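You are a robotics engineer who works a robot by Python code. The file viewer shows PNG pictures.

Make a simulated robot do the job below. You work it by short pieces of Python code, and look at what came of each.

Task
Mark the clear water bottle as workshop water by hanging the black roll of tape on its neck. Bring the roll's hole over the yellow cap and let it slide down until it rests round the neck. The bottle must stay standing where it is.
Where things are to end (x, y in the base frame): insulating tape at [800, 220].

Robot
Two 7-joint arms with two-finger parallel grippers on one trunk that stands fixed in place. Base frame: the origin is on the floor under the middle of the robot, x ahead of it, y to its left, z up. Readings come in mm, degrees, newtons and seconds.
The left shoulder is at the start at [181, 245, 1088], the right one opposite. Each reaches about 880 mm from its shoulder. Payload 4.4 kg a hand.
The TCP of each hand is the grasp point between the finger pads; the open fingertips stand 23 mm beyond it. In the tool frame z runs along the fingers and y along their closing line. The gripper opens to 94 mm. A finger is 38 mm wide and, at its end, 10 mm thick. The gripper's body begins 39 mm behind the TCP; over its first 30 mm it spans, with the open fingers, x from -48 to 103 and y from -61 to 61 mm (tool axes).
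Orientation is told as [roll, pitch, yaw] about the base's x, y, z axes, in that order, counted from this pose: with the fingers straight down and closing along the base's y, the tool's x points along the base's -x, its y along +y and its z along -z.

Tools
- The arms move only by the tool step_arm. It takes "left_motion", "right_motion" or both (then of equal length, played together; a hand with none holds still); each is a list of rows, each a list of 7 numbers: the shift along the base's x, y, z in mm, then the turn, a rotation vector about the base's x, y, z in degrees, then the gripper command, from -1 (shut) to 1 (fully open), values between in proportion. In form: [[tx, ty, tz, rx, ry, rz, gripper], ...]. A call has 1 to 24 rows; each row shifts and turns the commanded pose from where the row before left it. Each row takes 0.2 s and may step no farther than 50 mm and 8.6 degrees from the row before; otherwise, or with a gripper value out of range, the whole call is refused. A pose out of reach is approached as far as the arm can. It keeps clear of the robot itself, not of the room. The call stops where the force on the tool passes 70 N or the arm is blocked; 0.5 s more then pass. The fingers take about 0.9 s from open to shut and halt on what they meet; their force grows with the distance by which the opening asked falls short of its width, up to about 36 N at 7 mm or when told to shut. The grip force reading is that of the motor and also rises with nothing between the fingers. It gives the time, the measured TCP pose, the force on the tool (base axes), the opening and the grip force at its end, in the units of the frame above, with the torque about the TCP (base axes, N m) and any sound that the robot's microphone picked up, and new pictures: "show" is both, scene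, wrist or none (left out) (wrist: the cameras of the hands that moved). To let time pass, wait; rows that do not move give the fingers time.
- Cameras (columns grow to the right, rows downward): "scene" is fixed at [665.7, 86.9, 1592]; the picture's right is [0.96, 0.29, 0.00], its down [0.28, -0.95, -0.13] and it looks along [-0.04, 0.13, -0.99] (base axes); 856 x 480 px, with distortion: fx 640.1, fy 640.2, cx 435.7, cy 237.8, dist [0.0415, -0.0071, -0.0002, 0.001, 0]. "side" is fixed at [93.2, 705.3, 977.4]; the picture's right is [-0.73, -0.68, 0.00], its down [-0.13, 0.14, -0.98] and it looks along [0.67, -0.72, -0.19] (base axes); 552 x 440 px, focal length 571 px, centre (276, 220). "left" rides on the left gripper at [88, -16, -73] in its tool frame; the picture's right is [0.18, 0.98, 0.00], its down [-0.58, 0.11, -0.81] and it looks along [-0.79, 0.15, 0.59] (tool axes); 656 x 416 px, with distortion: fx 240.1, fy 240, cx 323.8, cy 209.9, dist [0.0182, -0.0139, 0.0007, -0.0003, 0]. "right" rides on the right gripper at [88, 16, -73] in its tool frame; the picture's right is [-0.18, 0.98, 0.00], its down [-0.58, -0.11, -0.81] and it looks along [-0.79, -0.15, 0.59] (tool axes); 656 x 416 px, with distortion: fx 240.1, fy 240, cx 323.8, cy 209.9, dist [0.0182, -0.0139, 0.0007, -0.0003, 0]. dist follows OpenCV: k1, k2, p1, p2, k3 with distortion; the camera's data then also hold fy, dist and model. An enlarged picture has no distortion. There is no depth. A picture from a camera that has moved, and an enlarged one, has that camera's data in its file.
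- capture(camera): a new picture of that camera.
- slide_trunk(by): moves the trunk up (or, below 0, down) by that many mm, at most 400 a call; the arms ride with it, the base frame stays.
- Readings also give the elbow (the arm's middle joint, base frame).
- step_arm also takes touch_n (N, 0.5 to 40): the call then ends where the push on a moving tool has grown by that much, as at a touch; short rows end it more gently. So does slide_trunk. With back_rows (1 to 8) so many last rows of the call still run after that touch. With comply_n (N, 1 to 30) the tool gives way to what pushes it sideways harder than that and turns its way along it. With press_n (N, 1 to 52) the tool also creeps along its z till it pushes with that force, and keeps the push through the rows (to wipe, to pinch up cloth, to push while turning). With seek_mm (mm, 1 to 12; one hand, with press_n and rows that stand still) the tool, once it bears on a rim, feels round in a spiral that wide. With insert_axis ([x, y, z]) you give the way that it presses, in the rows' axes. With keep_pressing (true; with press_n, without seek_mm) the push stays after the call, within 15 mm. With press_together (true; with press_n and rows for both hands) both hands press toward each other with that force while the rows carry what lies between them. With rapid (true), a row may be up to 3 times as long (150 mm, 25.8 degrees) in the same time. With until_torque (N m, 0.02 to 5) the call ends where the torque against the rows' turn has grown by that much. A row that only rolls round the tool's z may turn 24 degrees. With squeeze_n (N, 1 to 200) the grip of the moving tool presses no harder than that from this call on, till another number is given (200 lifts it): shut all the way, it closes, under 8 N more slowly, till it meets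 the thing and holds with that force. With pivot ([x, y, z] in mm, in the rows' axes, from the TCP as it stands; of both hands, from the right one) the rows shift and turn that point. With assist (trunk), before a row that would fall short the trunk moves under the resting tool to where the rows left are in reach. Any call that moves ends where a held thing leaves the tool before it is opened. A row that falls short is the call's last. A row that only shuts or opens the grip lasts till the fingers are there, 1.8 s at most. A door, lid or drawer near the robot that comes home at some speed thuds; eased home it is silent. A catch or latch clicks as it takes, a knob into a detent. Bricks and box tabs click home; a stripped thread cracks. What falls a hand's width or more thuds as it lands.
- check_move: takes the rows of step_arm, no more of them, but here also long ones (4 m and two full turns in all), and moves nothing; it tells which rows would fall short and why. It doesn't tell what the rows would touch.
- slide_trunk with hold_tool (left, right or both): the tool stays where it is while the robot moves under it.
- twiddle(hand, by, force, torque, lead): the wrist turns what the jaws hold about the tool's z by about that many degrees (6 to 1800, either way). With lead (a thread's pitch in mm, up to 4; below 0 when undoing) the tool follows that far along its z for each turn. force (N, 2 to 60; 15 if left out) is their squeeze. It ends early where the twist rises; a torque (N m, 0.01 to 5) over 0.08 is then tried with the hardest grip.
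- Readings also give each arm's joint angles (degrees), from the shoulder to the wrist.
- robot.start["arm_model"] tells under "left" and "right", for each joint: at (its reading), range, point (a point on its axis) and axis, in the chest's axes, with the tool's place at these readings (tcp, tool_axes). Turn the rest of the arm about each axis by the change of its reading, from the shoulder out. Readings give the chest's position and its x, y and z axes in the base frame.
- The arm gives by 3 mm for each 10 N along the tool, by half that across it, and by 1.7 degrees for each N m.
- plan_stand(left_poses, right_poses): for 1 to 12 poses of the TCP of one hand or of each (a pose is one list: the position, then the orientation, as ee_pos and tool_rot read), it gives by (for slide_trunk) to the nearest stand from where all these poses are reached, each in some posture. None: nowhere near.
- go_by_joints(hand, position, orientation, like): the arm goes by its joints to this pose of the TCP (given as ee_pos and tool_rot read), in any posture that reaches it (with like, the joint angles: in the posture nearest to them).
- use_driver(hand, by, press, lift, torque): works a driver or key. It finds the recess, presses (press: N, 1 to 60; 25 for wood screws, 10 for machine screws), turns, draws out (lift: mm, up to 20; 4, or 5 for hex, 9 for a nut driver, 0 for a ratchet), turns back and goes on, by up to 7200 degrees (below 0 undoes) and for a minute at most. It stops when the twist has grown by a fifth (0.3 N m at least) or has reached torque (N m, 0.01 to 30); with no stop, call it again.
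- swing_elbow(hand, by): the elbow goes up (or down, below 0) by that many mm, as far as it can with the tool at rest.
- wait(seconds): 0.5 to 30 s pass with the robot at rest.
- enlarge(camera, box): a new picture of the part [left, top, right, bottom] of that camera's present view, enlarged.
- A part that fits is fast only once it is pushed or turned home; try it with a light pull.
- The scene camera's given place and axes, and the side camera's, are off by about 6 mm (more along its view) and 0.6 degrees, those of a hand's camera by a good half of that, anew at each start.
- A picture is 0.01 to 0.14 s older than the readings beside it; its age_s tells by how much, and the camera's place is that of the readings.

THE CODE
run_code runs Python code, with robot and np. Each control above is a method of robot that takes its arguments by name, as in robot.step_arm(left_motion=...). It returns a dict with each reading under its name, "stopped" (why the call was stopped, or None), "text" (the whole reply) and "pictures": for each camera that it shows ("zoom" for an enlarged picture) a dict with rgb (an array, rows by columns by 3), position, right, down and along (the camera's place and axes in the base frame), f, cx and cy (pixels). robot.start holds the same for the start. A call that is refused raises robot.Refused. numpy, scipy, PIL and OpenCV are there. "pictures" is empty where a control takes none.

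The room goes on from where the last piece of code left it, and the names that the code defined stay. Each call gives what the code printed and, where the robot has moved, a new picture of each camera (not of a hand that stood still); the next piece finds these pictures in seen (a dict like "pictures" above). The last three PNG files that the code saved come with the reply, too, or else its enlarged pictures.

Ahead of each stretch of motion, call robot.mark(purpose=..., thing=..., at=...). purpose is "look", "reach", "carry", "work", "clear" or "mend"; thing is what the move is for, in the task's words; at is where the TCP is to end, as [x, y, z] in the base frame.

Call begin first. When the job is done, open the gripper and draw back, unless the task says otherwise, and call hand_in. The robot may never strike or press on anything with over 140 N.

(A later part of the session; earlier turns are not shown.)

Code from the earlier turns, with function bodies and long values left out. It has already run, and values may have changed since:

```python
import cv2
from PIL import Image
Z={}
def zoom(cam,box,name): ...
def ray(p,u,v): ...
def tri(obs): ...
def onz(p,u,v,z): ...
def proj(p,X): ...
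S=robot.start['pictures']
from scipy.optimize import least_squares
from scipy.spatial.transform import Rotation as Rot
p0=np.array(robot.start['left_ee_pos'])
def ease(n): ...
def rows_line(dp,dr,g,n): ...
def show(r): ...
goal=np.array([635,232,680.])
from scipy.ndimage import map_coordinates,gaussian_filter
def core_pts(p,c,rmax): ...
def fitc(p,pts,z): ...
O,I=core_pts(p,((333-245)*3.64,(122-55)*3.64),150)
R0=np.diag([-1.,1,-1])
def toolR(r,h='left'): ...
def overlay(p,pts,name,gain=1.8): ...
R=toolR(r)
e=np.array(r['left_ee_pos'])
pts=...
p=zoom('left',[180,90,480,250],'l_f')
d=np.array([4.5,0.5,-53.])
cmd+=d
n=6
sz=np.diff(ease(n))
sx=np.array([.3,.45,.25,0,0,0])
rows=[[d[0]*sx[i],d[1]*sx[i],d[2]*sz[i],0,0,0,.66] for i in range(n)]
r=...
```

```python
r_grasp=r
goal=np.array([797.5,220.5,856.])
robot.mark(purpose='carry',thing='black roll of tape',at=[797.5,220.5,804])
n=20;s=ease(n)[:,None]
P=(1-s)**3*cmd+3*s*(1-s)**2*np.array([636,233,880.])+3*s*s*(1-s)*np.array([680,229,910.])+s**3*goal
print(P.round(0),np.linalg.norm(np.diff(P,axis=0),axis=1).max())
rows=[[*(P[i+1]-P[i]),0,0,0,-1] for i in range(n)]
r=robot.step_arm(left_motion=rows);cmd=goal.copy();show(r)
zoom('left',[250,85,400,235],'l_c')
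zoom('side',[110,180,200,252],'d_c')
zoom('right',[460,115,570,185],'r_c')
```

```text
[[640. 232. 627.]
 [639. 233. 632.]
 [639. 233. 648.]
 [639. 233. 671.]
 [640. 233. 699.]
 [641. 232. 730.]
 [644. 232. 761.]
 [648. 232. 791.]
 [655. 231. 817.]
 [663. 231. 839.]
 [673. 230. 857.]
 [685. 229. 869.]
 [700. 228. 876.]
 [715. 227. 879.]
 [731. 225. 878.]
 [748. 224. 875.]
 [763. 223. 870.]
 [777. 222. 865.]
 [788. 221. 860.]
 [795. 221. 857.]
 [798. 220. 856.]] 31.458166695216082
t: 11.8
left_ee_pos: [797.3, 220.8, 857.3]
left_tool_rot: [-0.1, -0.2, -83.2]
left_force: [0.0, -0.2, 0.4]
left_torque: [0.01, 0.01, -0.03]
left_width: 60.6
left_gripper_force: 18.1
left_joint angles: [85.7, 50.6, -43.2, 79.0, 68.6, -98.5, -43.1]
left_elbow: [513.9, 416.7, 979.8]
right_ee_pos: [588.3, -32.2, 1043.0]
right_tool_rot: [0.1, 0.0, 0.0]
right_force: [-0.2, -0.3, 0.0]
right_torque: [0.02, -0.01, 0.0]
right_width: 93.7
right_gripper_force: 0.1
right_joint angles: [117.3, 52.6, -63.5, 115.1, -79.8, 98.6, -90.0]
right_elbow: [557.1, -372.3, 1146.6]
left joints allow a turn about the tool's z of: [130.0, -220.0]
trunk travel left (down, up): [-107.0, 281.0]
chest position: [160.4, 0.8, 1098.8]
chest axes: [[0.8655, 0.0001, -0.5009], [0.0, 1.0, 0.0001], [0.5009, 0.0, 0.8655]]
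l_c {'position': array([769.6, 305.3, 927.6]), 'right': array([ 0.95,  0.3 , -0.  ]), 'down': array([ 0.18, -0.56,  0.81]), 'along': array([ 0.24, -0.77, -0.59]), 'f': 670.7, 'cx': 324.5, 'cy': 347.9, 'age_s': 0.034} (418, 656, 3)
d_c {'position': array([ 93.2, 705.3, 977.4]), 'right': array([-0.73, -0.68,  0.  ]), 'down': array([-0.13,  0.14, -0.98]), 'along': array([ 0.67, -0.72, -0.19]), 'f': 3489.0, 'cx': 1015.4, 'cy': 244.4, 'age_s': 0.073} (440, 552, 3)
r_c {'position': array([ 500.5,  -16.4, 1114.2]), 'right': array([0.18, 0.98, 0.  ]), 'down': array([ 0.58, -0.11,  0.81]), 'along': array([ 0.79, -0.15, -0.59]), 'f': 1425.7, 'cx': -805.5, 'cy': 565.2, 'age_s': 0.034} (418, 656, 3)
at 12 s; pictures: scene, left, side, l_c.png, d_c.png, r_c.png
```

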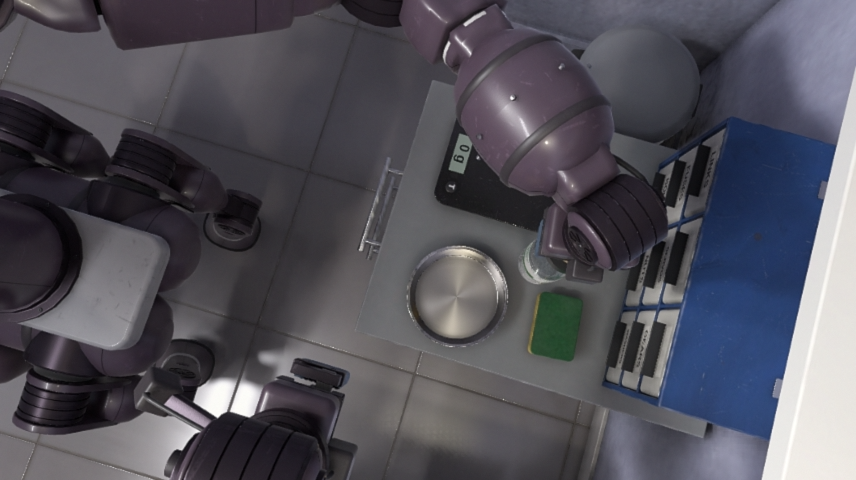

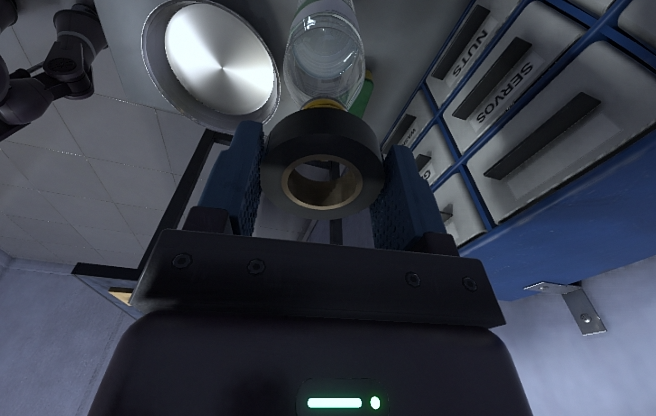

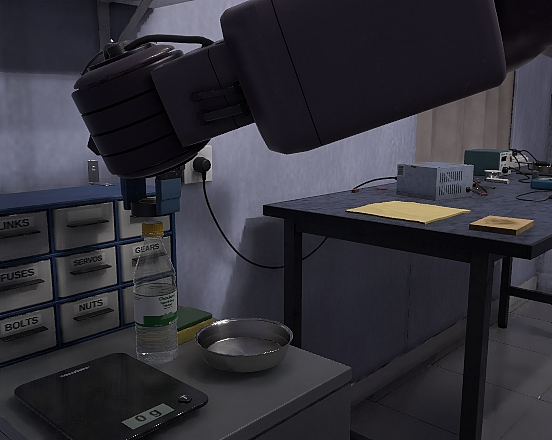

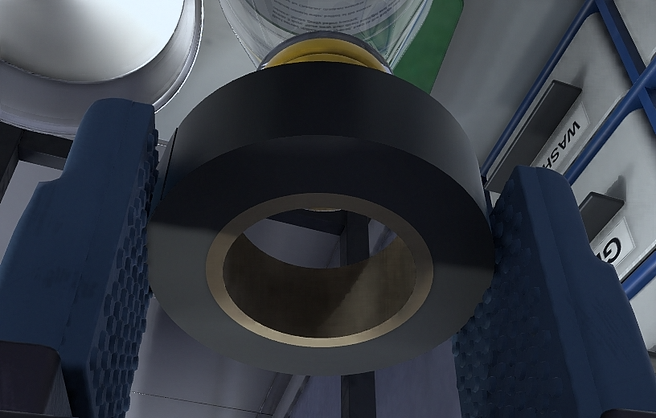

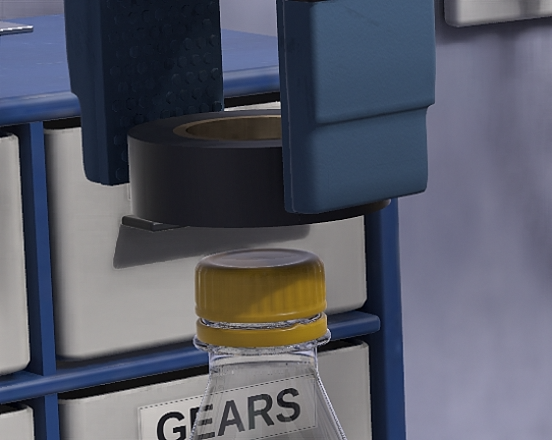

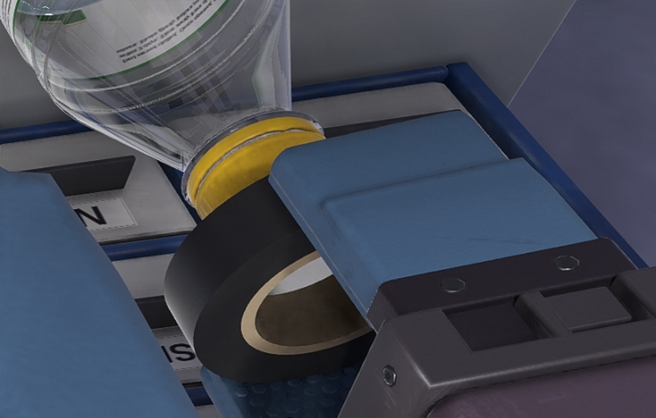

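```python
r_h=r
def circ(c,rad,a): return np.c_[c[0]+rad*np.cos(a),c[1]+rad*np.sin(a),np.full(len(a),c[2])]
def edgefit(p,c,rad,a,w=6,chan=None,sign=0,free=False,it=3):
    im=p['rgb'].astype(float);g=gaussian_filter(im[...,0] if chan is None else chan(im),0.9)
    c=np.array(c,float)
    for k in range(it):
        U=proj(p,circ(c,rad,a));V=proj(p,circ(c,rad,a+.01))-U;N=np.c_[V[:,1],-V[:,0]];N/=np.linalg.norm(N,axis=1)[:,None]
        N*=np.sign(((U-proj(p,c))*N).sum(1))[:,None]
        t=np.arange(-w,w+.01,.2);pts=[]
        for u,nn in zip(U,N):
            G=np.gradient(map_coordinates(g,[u[1]+t*nn[1],u[0]+t*nn[0]],order=3))
            j=np.argmax(np.abs(G) if sign==0 else sign*G);pts.append(u+t[j]*nn)
        X=np.array([onz(p,u,v,c[2])[:2] for u,v in pts])
        if free:
            s=least_squares(lambda q:np.linalg.norm(X-q[:2],axis=1)-q[2],[*c[:2],rad],loss='cauchy',f_scale=.2);rad=s.x[2]
        else: s=least_squares(lambda q:np.linalg.norm(X-q,axis=1)-rad,c[:2],loss='cauchy',f_scale=.2)
        c[:2]=s.x[:2];w=max(3,w*.6)
    return c,round(rad,2),round(np.median(np.abs(s.fun)),3)
def az(p,u,v): d=ray(p,u,v)[1];return np.arctan2(d[1],d[0])
def azX(p,X): d=np.array(X)[:2]-p['position'][:2];return np.arctan2(d[1],d[0])
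def hd(p): return np.linalg.norm(np.array([797,220])-p['position'][:2])
# left camera
p=Z['l_c']
c0,_=fitc(p,[(206,268),(434,268),(320,192),(320,347),(240,214),(400,215)],850.5)
cl=edgefit(p,[*c0[:2],850.5],c0[2],np.linspace(0,2*np.pi,80),sign=-1,free=True);print('left core',cl)
p2=zoom('left',[275,60,375,125],'l_n')
# side
p=Z['d_c'];D=hd(p)
at=az(p,128.3,165)-np.arcsin(30.7/D);at2=az(p,173,129)-np.arcsin(20.2/D);ac=(az(p,195.5,295)+az(p,326.5,291))/2
print('side: tape left of cap by',(at-ac)*D,(at2-ac)*D)
# right
p=Z['r_c']
c0,_=fitc(p,[(241,322),(255,283),(285,260),(255,346),(300,355),(345,347)],850.5)
cr=edgefit(p,[*c0[:2],850.5],c0[2],np.radians(np.linspace(-130,20,50)),sign=-1,free=True);print('right core',cr)
pb=Z['r_b']
print('cap az', az(pb,256,240),az(pb,408,203))
p3=zoom('side',[125,190,185,245],'d_c2')
overlay(p2,[],'o1.png',1.8);overlay(p3,[],'o2.png',2.8);overlay(Z['r_c'],circ(cr[0],cr[1],np.linspace(0,6.28,30)),'o3.png',1.5)
```

```text
left core (array([794.36, 223.04, 850.5 ]), np.float64(19.31), np.float64(0.05))
l_n {'position': array([769.6, 305.3, 927.6]), 'right': array([ 0.95,  0.3 , -0.  ]), 'down': array([ 0.18, -0.56,  0.81]), 'along': array([ 0.24, -0.77, -0.59]), 'f': 1554.2, 'cx': 320.0, 'cy': 966.8, 'age_s': 0.034} (418, 656, 3)
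side: tape left of cap by -0.712728756609452 -1.0283369353225338
right core (array([794.84, 217.28, 850.5 ]), np.float64(20.61), np.float64(0.027))
cap az 0.6315348148260455 0.7128038537696474
d_c2 {'position': array([ 93.2, 705.3, 977.4]), 'right': array([-0.73, -0.68,  0.  ]), 'down': array([-0.13,  0.14, -0.98]), 'along': array([ 0.67, -0.72, -0.19]), 'f': 4567.4, 'cx': 1244.0, 'cy': 240.0, 'age_s': 0.073} (440, 552, 3)
at 12 s; pictures: o1.png, o2.png, o3.png
```

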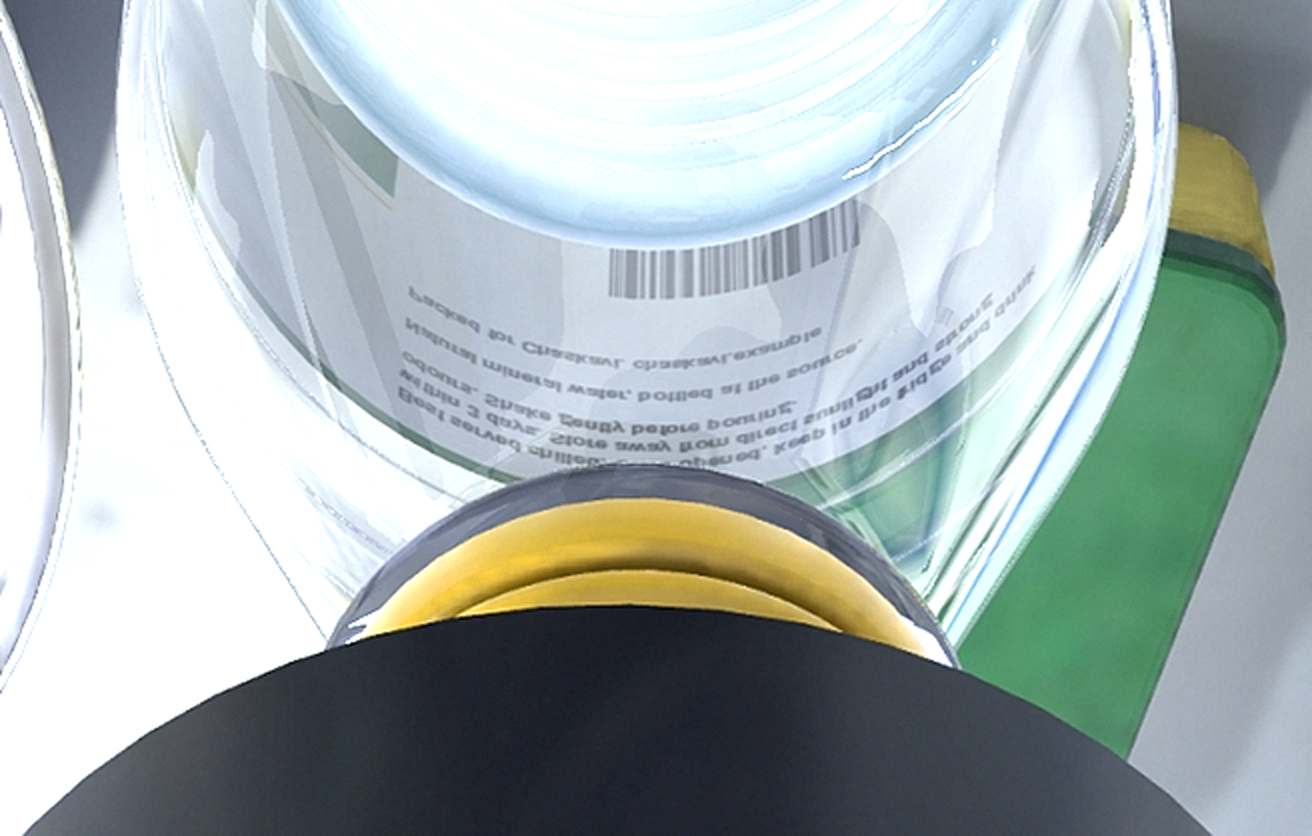

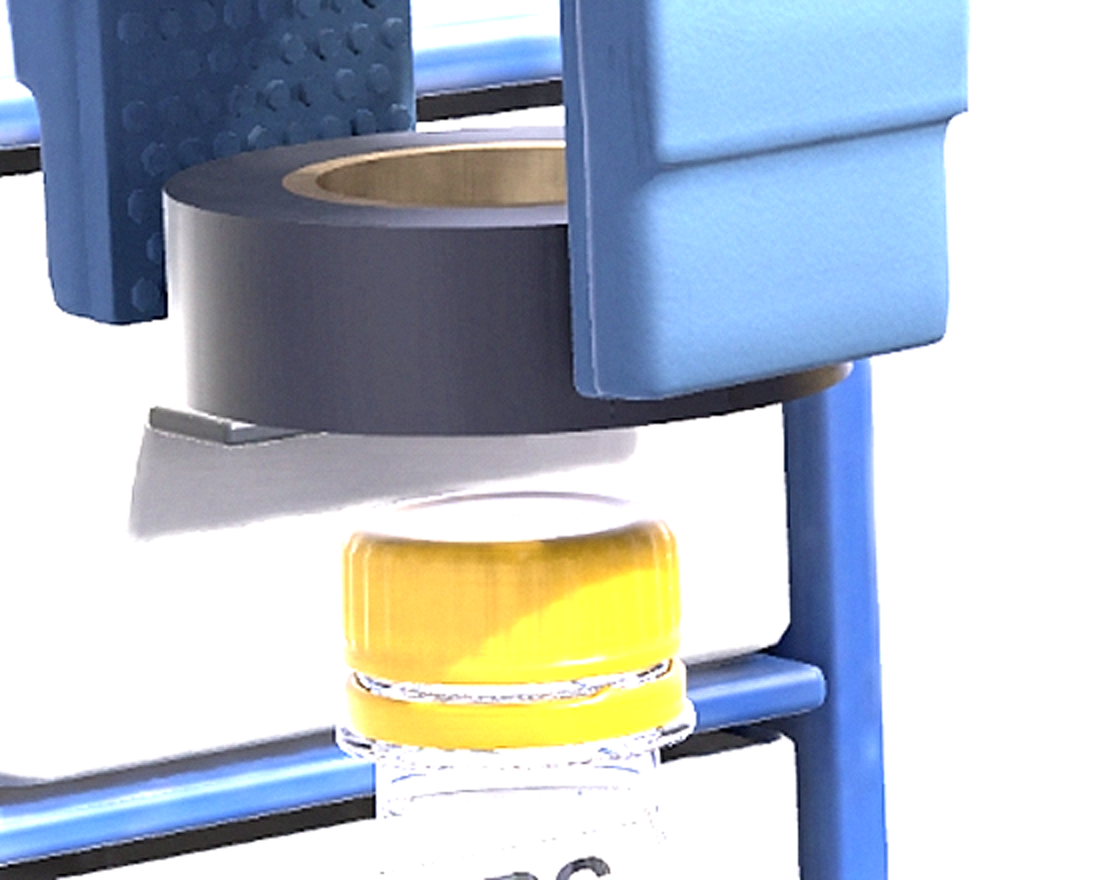

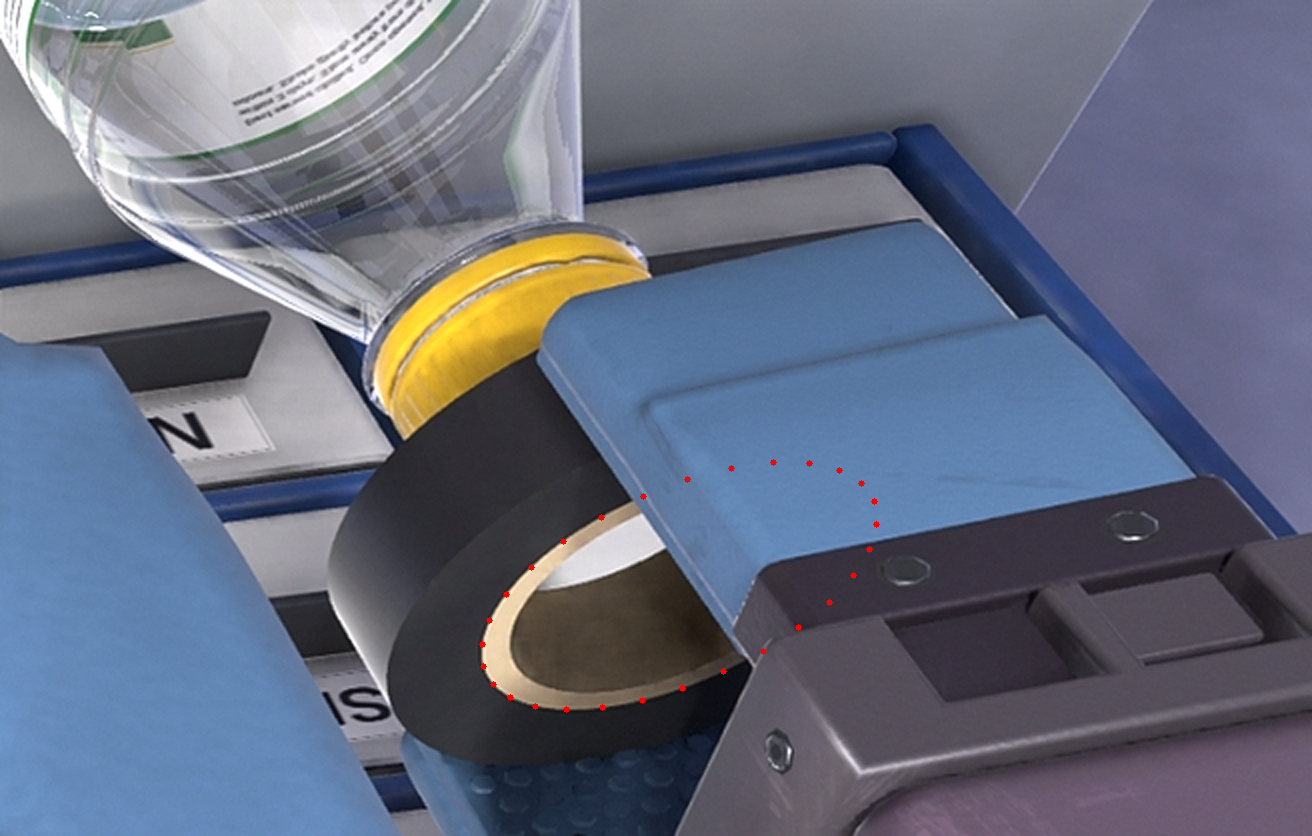

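```python
rc=robot.capture(camera='left');print(rc['text'])
pl=rc['pictures']['left'];print(pl['position'],pl['position']-toolR(r)@np.array([88.2,-15.5,-73.1]))
# side
p=Z['d_c2'];D=hd(p)
at=(az(p,81.5,96)+az(p,427,183))/2;ac=(az(p,172,300)+az(p,340,297))/2;ar=(az(p,167.5,370)+az(p,348.5,358))/2
print('side left by',(at-ac)*D,(at-ar)*D,'widths',(az(p,81.5,96)-az(p,427,183))*D,(az(p,172,300)-az(p,340,297))*D,(az(p,167.5,370)-az(p,348.5,358))*D)
eq=[(ac,(at-ac)*D)]
# right
p=Z['r_c'];D=hd(p)
cr2=edgefit(p,cr[0],20.2,np.radians(np.linspace(-130,20,50)),sign=-1)
yel=lambda im:im[...,0]-im[...,2]
def yaz(p,thr=60):
    m=yel(p['rgb'].astype(float))>thr;n,l,st,_=cv2.connectedComponentsWithStats(m.astype(np.uint8));k=1+np.argmax(st[1:,4]);v,u=np.nonzero(l==k)
    a=np.array([az(p,x,y) for x,y in zip(u,v)]);return a.min(),a.max()
a0,a1=yaz(Z['r_b'],70);print('r cap',a0,a1,(a1-a0)*D);ac=(a0+a1)/2
ar=(az(p,183,197)+az(p,324,130))/2
print('right left by',(azX(p,cr2[0])-ac)*D,(azX(p,cr[0])-ac)*D,(azX(p,cr2[0])-ar)*D,(az(p,185,331)+np.arcsin(30.7/D)-ac)*D)
eq.append((ac,(azX(p,cr2[0])-ac)*D))
# left
p=Z['l_n'];D=hd(p)
for z in (795,797,799):
    c0,_=fitc(p,np.array([(370,630),(430,567),(520,519),(640,498),(760,519),(850,569),(920,645)])/2,z)
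    cc=edgefit(p,[*c0[:2],z],c0[2],np.radians(np.linspace(55,160,50)),chan=yel,sign=-1,free=True);print(cc,'left by',(azX(p,cl[0])-azX(p,cc[0]))*D)
eq.append((azX(p,cc[0]),(azX(p,cl[0])-azX(p,cc[0]))*D))
A=np.array([[-np.sin(a),np.cos(a)] for a,_ in eq]);b=np.array([x for _,x in eq]);off=np.linalg.lstsq(A,b,rcond=None)[0];print('tape-cap',off,A@off-b)
```

```text
taken
[769.6 305.3 927.6] [795.34 219.29 854.78]
side left by -1.100115438987102 -1.2163477364151607 widths 61.85641008446693 30.6053286614402 33.12597717446554
r cap 0.6319536819113046 0.7148607158594178 31.438846853998417
right left by -1.4007593049260438 -0.9092635857883228 -1.2201798459899067 -1.096715533614245
(array([796.04, 219.86, 795.  ]), np.float64(15.72), np.float64(0.009)) left by -0.6965189974381141
(array([795.64, 221.15, 797.  ]), np.float64(15.48), np.float64(0.009)) left by -0.6965144640851529
(array([795.24, 222.44, 799.  ]), np.float64(15.24), np.float64(0.009)) left by -0.6965100026508613
tape-cap [ 0.   -1.61] [-0.22  0.14  0.22]
at 12 s; pictures: none, as the robot has not moved
```

```python
import time
def pose():
    pl=robot.capture(camera='left')['pictures']['left']
    M=np.c_[pl['right'],pl['down'],pl['along']];s=S['left'];M0=np.c_[s['right'],s['down'],s['along']]
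    Rr=M@np.linalg.inv(M0)
    return pl['position']+Rr@(p0-s['position']),Rot.from_matrix(Rr).as_euler('xyz',degrees=True)
ph,_=pose();print(ph,_)
aim=ph[:2]-off;print('aim',aim)
d=np.array([-0.9,1.0,-9.]);cmd+=d
r=robot.step_arm(left_motion=[[*(d*k),0,0,0,-1] for k in(.3,.4,.3)],touch_n=3)
print(r['stopped'],r['left_ee_pos'],r['left_tool_rot'],r['left_force'],pose())
_=zoom('side',[125,190,185,245],'d_c3');_=zoom('right',[460,115,570,185],'r_c3');_=zoom('left',[250,85,400,235],'l_c3')
```

```text
[795.45 219.39 854.68] [ -0.09  -0.14 -83.13]
aim [795.44 221.  ]
None [796.5, 220.5, 847.7] [-0.1, -0.2, -83.2] [-1.5, 0.4, -0.2] (array([797.05, 221.47, 845.35]), array([ -0.07,  -0.18, -83.09]))
d_c3 {'position': array([ 93.2, 705.3, 977.4]), 'right': array([-0.73, -0.68,  0.  ]), 'down': array([-0.13,  0.14, -0.98]), 'along': array([ 0.67, -0.72, -0.19]), 'f': 4567.4, 'cx': 1244.0, 'cy': 240.0, 'age_s': 0.053} (440, 552, 3)
r_c3 {'position': array([ 500.5,  -16.4, 1114.2]), 'right': array([0.18, 0.98, 0.  ]), 'down': array([ 0.58, -0.11,  0.81]), 'along': array([ 0.79, -0.15, -0.59]), 'f': 1425.7, 'cx': -805.5, 'cy': 565.2, 'age_s': 0.047} (418, 656, 3)
l_c3 {'position': array([771.1, 307.4, 918.2]), 'right': array([ 0.95,  0.3 , -0.  ]), 'down': array([ 0.18, -0.56,  0.81]), 'along': array([ 0.24, -0.77, -0.59]), 'f': 670.7, 'cx': 324.5, 'cy': 347.9, 'age_s': 0.047} (418, 656, 3)
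at 13 s; pictures: scene, left, side, d_c3.png, r_c3.png, l_c3.png
```

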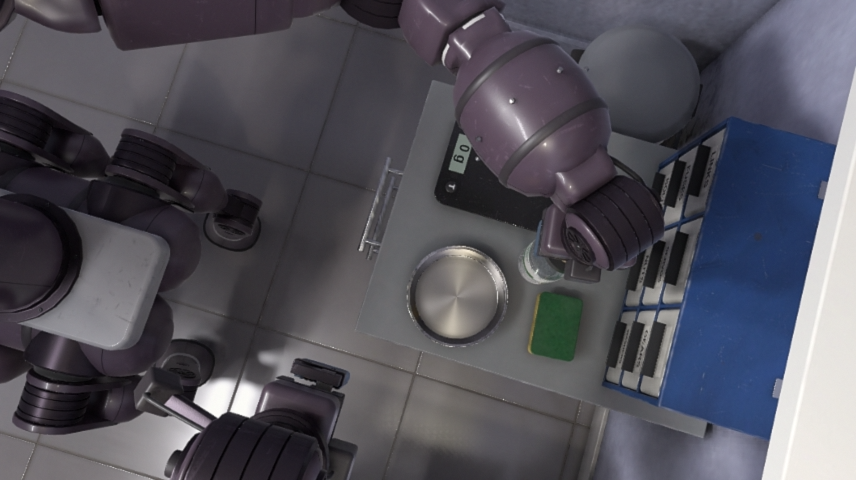

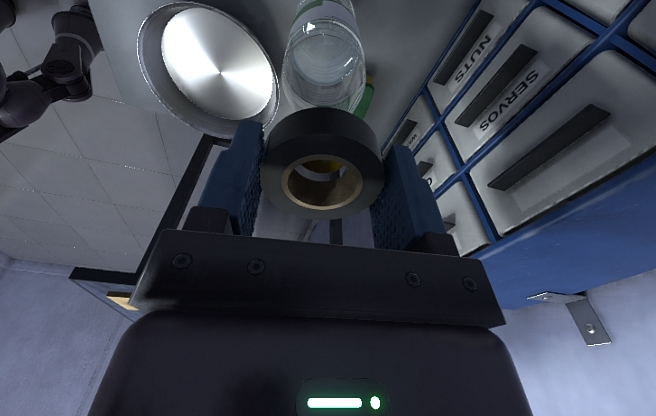

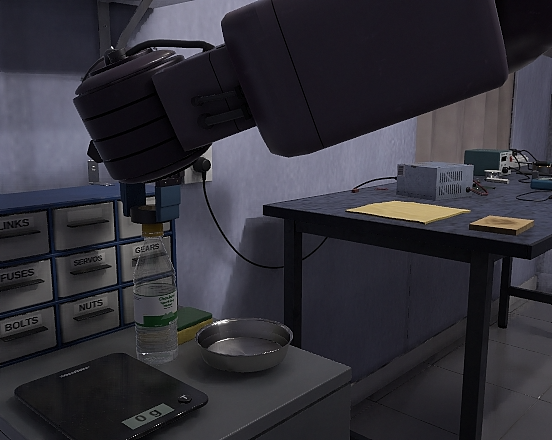

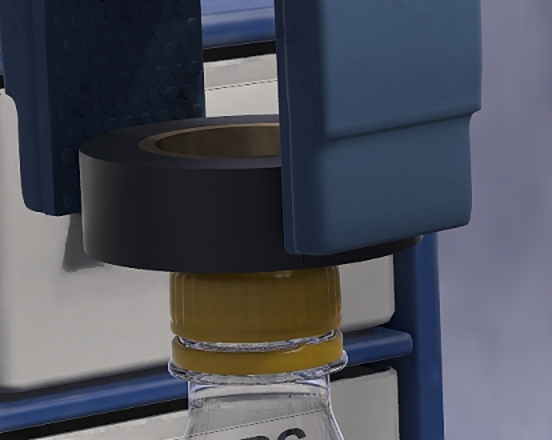

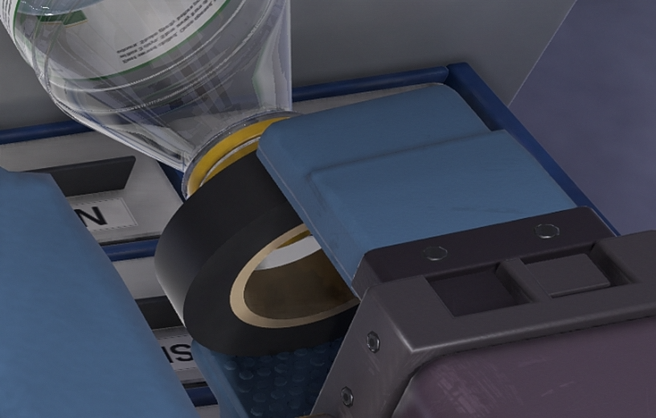

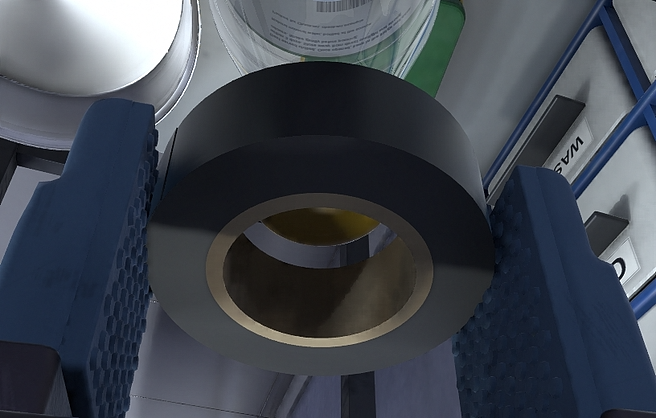

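```python
print(pose())
rows=[[-1.1,-0.5,-1.5,0,0,0,-1]]+[[0,0,-2.5,0,0,0,-1]]*3+[[0,0,-3.5,0,0,0,-1]]*8+[[0,0,-2,0,0,0,-1]]*3
r=robot.step_arm(left_motion=rows,touch_n=2.5)
show(r);print(pose())
_=zoom('side',[110,195,200,267],'d_c4');_=zoom('right',[450,100,560,170],'r_c4');_=zoom('left',[250,85,400,235],'l_c4')
```

```text
(array([797.05, 221.47, 845.35]), array([ -0.07,  -0.18, -83.09]))
t: 14.1
left_ee_pos: [795.4, 222.2, 843.5]
left_tool_rot: [0.0, -0.1, -83.2]
left_force: [0.4, -1.1, 0.7]
left_torque: [0.0, -0.02, -0.01]
left_width: 60.6
left_gripper_force: 17.1
left_joint angles: [84.6, 50.4, -43.4, 79.0, 68.0, -97.4, -43.3]
left_elbow: [513.3, 417.7, 974.0]
right_ee_pos: [588.1, -32.1, 1042.9]
right_tool_rot: [0.1, 0.0, 0.0]
right_force: [0.5, 0.6, -0.3]
right_torque: [0.01, 0.02, -0.02]
right_width: 93.7
right_gripper_force: 0.1
right_joint angles: [117.3, 52.6, -63.5, 115.1, -79.8, 98.6, -90.0]
right_elbow: [555.1, -373.9, 1145.5]
left joints allow a turn about the tool's z of: [130.0, -230.0]
trunk travel left (down, up): [-107.0, 281.0]
chest position: [160.3, 0.8, 1098.8]
chest axes: [[0.8655, 0.0, -0.501], [0.0, 1.0, 0.0], [0.501, 0.0, 0.8655]]
stopped in row 4 (left hand): the force on the tool changed by as much as was asked; the commanded pose now lies on the row's line, as far along as the tool got
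(array([793.9 , 221.14, 842.76]), array([ -0.06,  -0.11, -83.12]))
d_c4 {'position': array([ 93.2, 705.3, 977.4]), 'right': array([-0.73, -0.68,  0.  ]), 'down': array([-0.13,  0.14, -0.98]), 'along': array([ 0.67, -0.72, -0.19]), 'f': 3489.0, 'cx': 1015.4, 'cy': 152.8, 'age_s': 0.042} (440, 552, 3)
r_c4 {'position': array([ 500.4,  -16.3, 1114.1]), 'right': array([0.18, 0.98, 0.  ]), 'down': array([ 0.58, -0.11,  0.81]), 'along': array([ 0.79, -0.15, -0.59]), 'f': 1426.8, 'cx': -746.9, 'cy': 654.1, 'age_s': 0.036} (418, 656, 3)
l_c4 {'position': array([768. , 307. , 915.7]), 'right': array([ 0.95,  0.3 , -0.  ]), 'down': array([ 0.18, -0.56,  0.81]), 'along': array([ 0.24, -0.77, -0.59]), 'f': 670.7, 'cx': 324.5, 'cy': 347.9, 'age_s': 0.036} (418, 656, 3)
at 14 s; pictures: scene, left, side, d_c4.png, r_c4.png, l_c4.png
```

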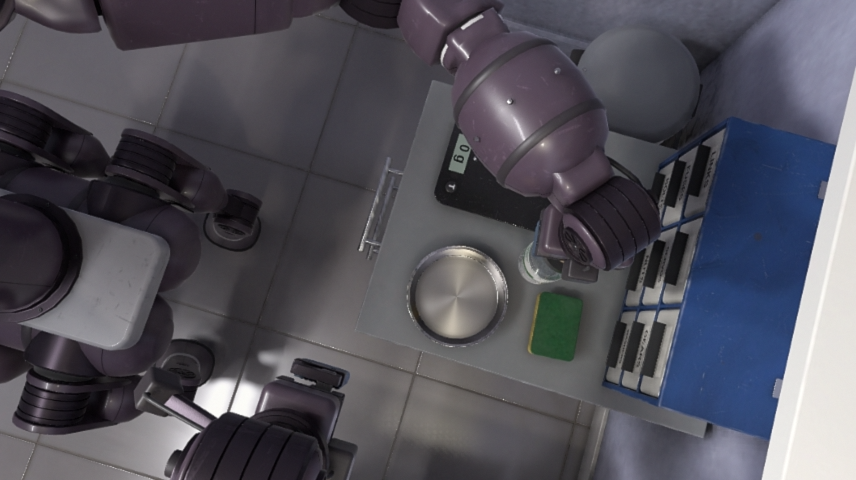

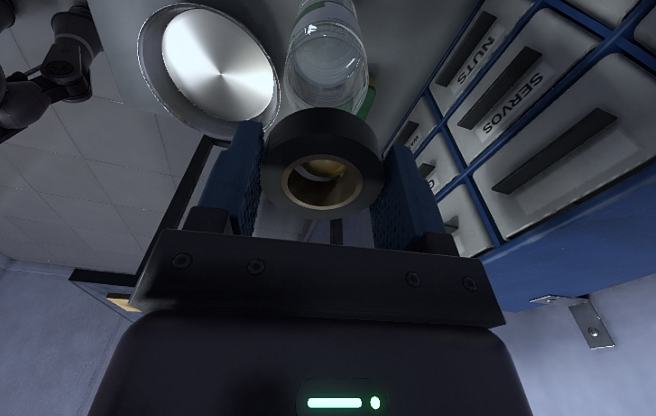

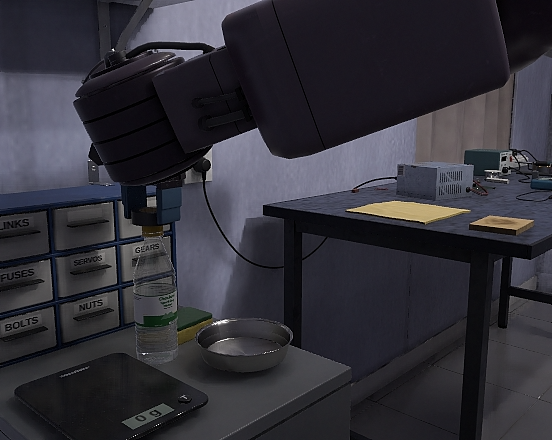

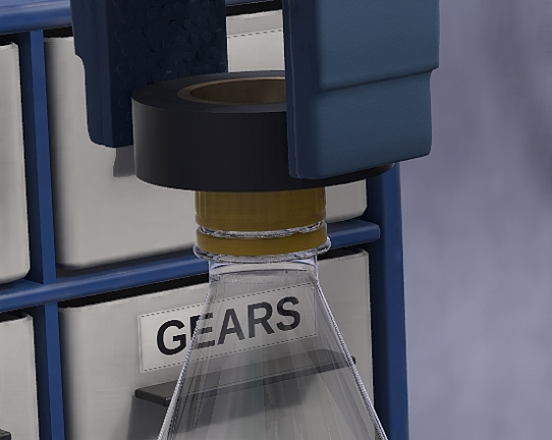

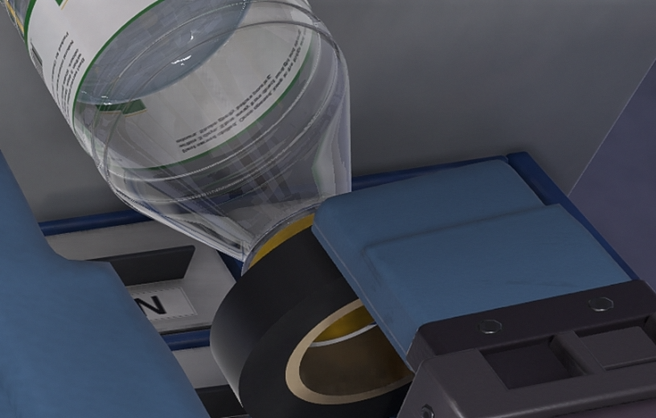

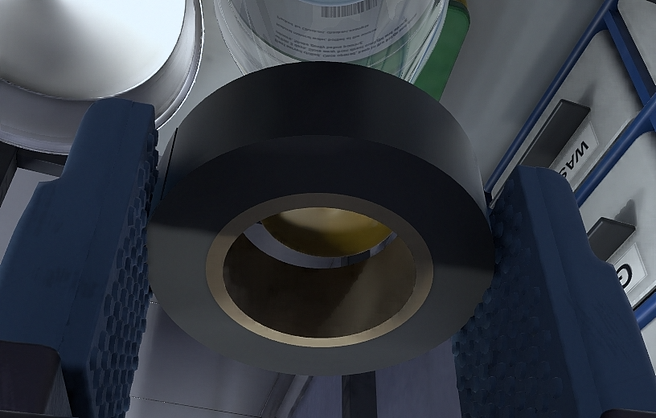

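```python
def measure(ln,rn,dn,ph):
    p=Z[ln];zt=ph[2]-7.3
    c=edgefit(p,[ph[0]-.1,ph[1]+.5,zt],20.1,np.linspace(0,2*np.pi,80),w=8,sign=-1,free=True)
    l=(azX(p,c[0])-azX(p,[795.6,221.2]))*hd(p)
    p=Z[rn];c2=edgefit(p,[ph[0]-.6,ph[1]-2.1,ph[2]-4.2],20.6,np.radians(np.linspace(-130,0,50)),sign=-1)
    print('left core',c,'right core',c2,'right left-by',(azX(p,c2[0])-0.67341)*hd(p))
measure('l_c','r_c',None,[795.45,219.39,854.68])
measure('l_c3','r_c3',None,[797.05,221.47,845.35])
measure('l_c4','r_c4',None,pose()[0])
print(pose())
p=zoom('left',[278,148,368,205],'l_h');overlay(p,[],'o1.png',2.5)
p=zoom('side',[125,190,185,245],'d_c5');overlay(p,[],'o2.png',2.8)
```

```text
left core (array([795.36, 219.71, 847.38]), np.float64(20.09), np.float64(0.054)) right core (array([794.88, 217.29, 850.48]), 20.6, np.float64(0.017)) right left-by -0.9286943981787292
left core (array([796.97, 221.79, 838.05]), np.float64(20.1), np.float64(0.055)) right core (array([794.37, 218.19, 841.15]), 20.6, np.float64(0.017)) right left-by 0.1059710804114511
left core (array([793.83, 221.46, 835.46]), np.float64(20.09), np.float64(0.035)) right core (array([792.03, 217.58, 838.56]), 20.6, np.float64(0.023)) right left-by 0.9573574746900709
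(array([793.9 , 221.14, 842.76]), array([ -0.06,  -0.11, -83.12]))
l_h {'position': array([768. , 307. , 915.7]), 'right': array([ 0.95,  0.3 , -0.  ]), 'down': array([ 0.18, -0.56,  0.81]), 'along': array([ 0.24, -0.77, -0.59]), 'f': 1751.8, 'cx': 333.4, 'cy': 452.7, 'age_s': 0.036} (418, 656, 3)
d_c5 {'position': array([ 93.2, 705.3, 977.4]), 'right': array([-0.73, -0.68,  0.  ]), 'down': array([-0.13,  0.14, -0.98]), 'along': array([ 0.67, -0.72, -0.19]), 'f': 4567.4, 'cx': 1244.0, 'cy': 240.0, 'age_s': 0.042} (440, 552, 3)
at 14 s; pictures: o1.png, d_c5.png, o2.png
```

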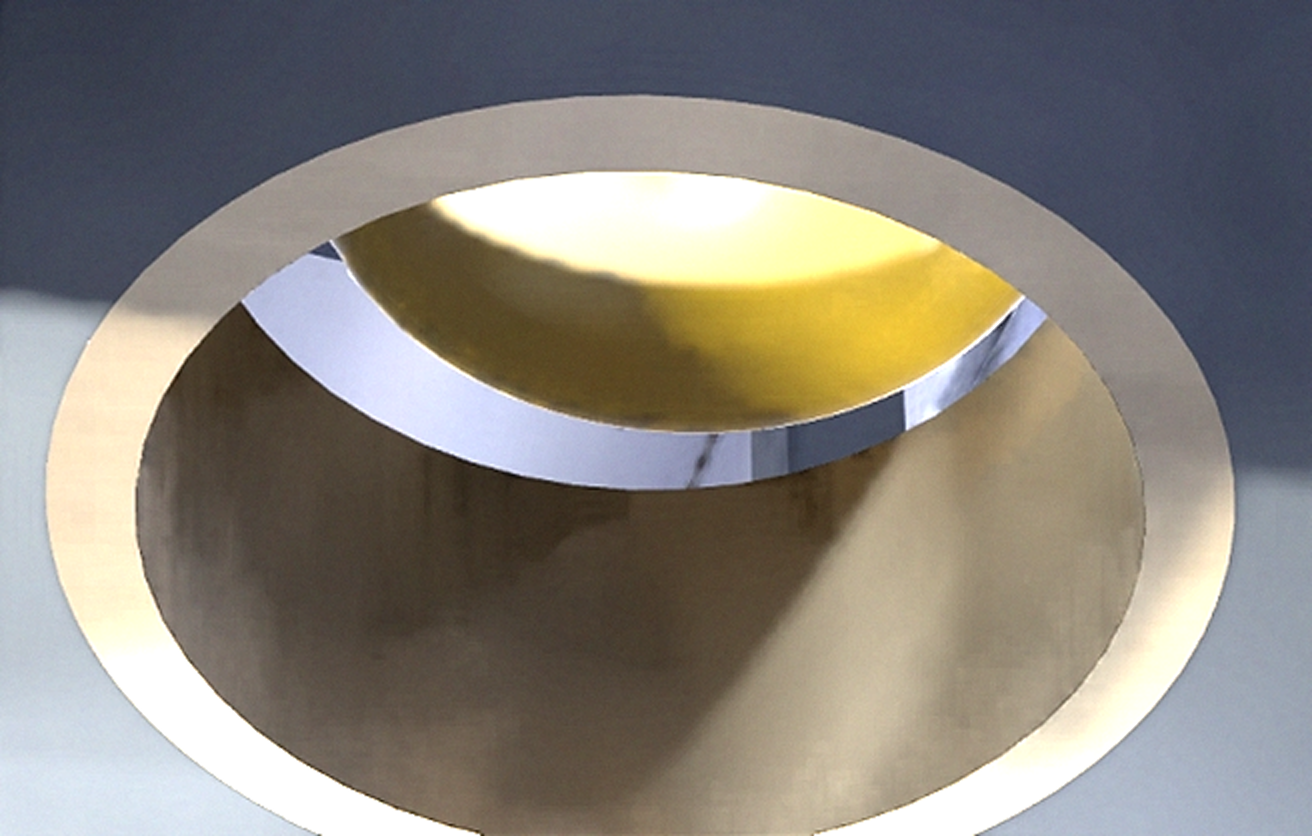

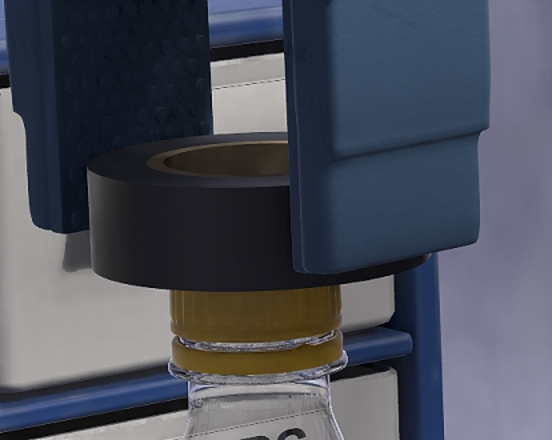

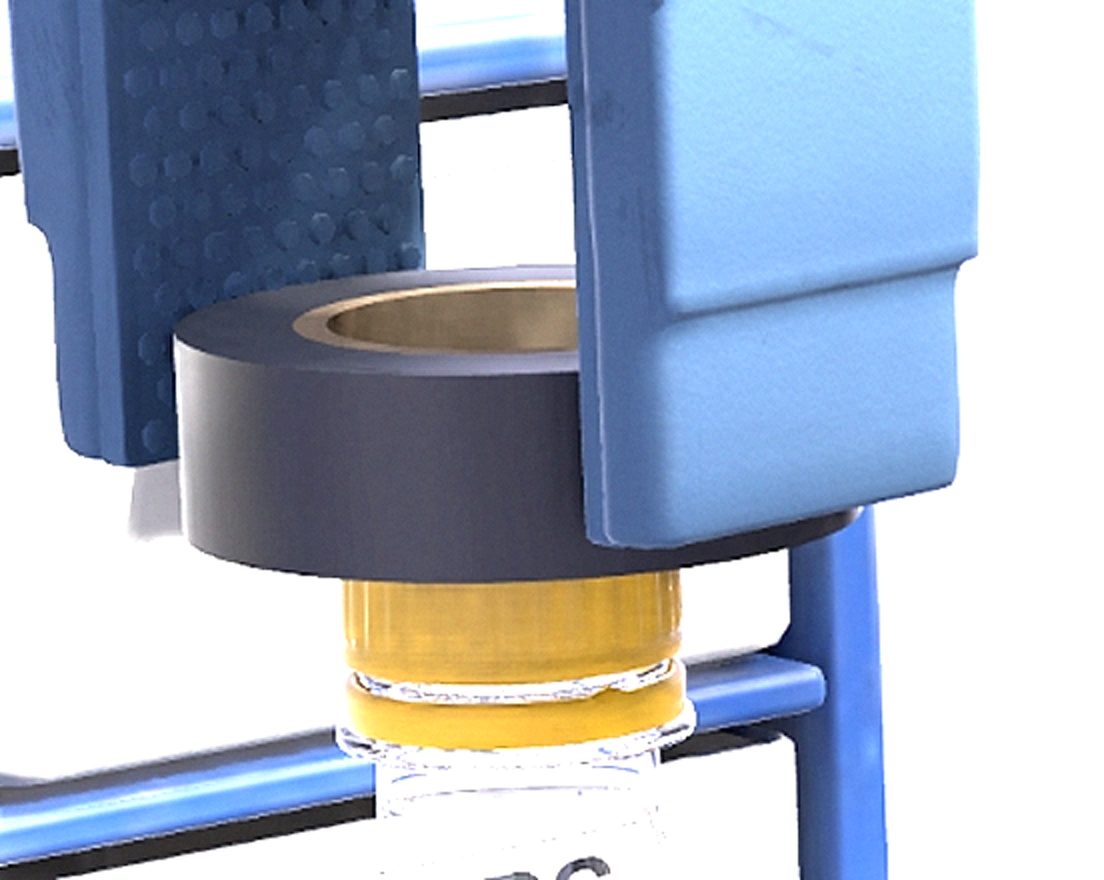

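```python
rows=[[1.5,0.55,0.2,0,0,0,-1],[0,0,-1,0,0,0,-1]]+[[0,0,-2.5,0,0,0,-1]]*4
r=robot.step_arm(left_motion=rows,touch_n=2.5)
print(r['stopped'],r['left_ee_pos'],r['left_force'],pose())
p=zoom('left',[278,148,368,205],'l_h2');overlay(p,[],'o1.png',2.0)
p=zoom('side',[125,195,185,250],'d_c6');overlay(p,[],'o2.png',2.5)
```

```text
None [796.5, 220.7, 832.9] [-0.8, 0.1, 0.1] (array([795.91, 219.38, 832.26]), array([ -0.05,  -0.18, -83.06]))
l_h2 {'position': array([769.9, 305.3, 905.1]), 'right': array([ 0.95,  0.3 , -0.  ]), 'down': array([ 0.18, -0.56,  0.81]), 'along': array([ 0.24, -0.77, -0.59]), 'f': 1751.8, 'cx': 333.4, 'cy': 452.7, 'age_s': 0.03} (418, 656, 3)
d_c6 {'position': array([ 93.2, 705.3, 977.4]), 'right': array([-0.73, -0.68,  0.  ]), 'down': array([-0.13,  0.14, -0.98]), 'along': array([ 0.67, -0.72, -0.19]), 'f': 4567.4, 'cx': 1244.0, 'cy': 200.0, 'age_s': 0.036} (440, 552, 3)
at 16 s; pictures: scene, left, side, o1.png, d_c6.png, o2.png
```

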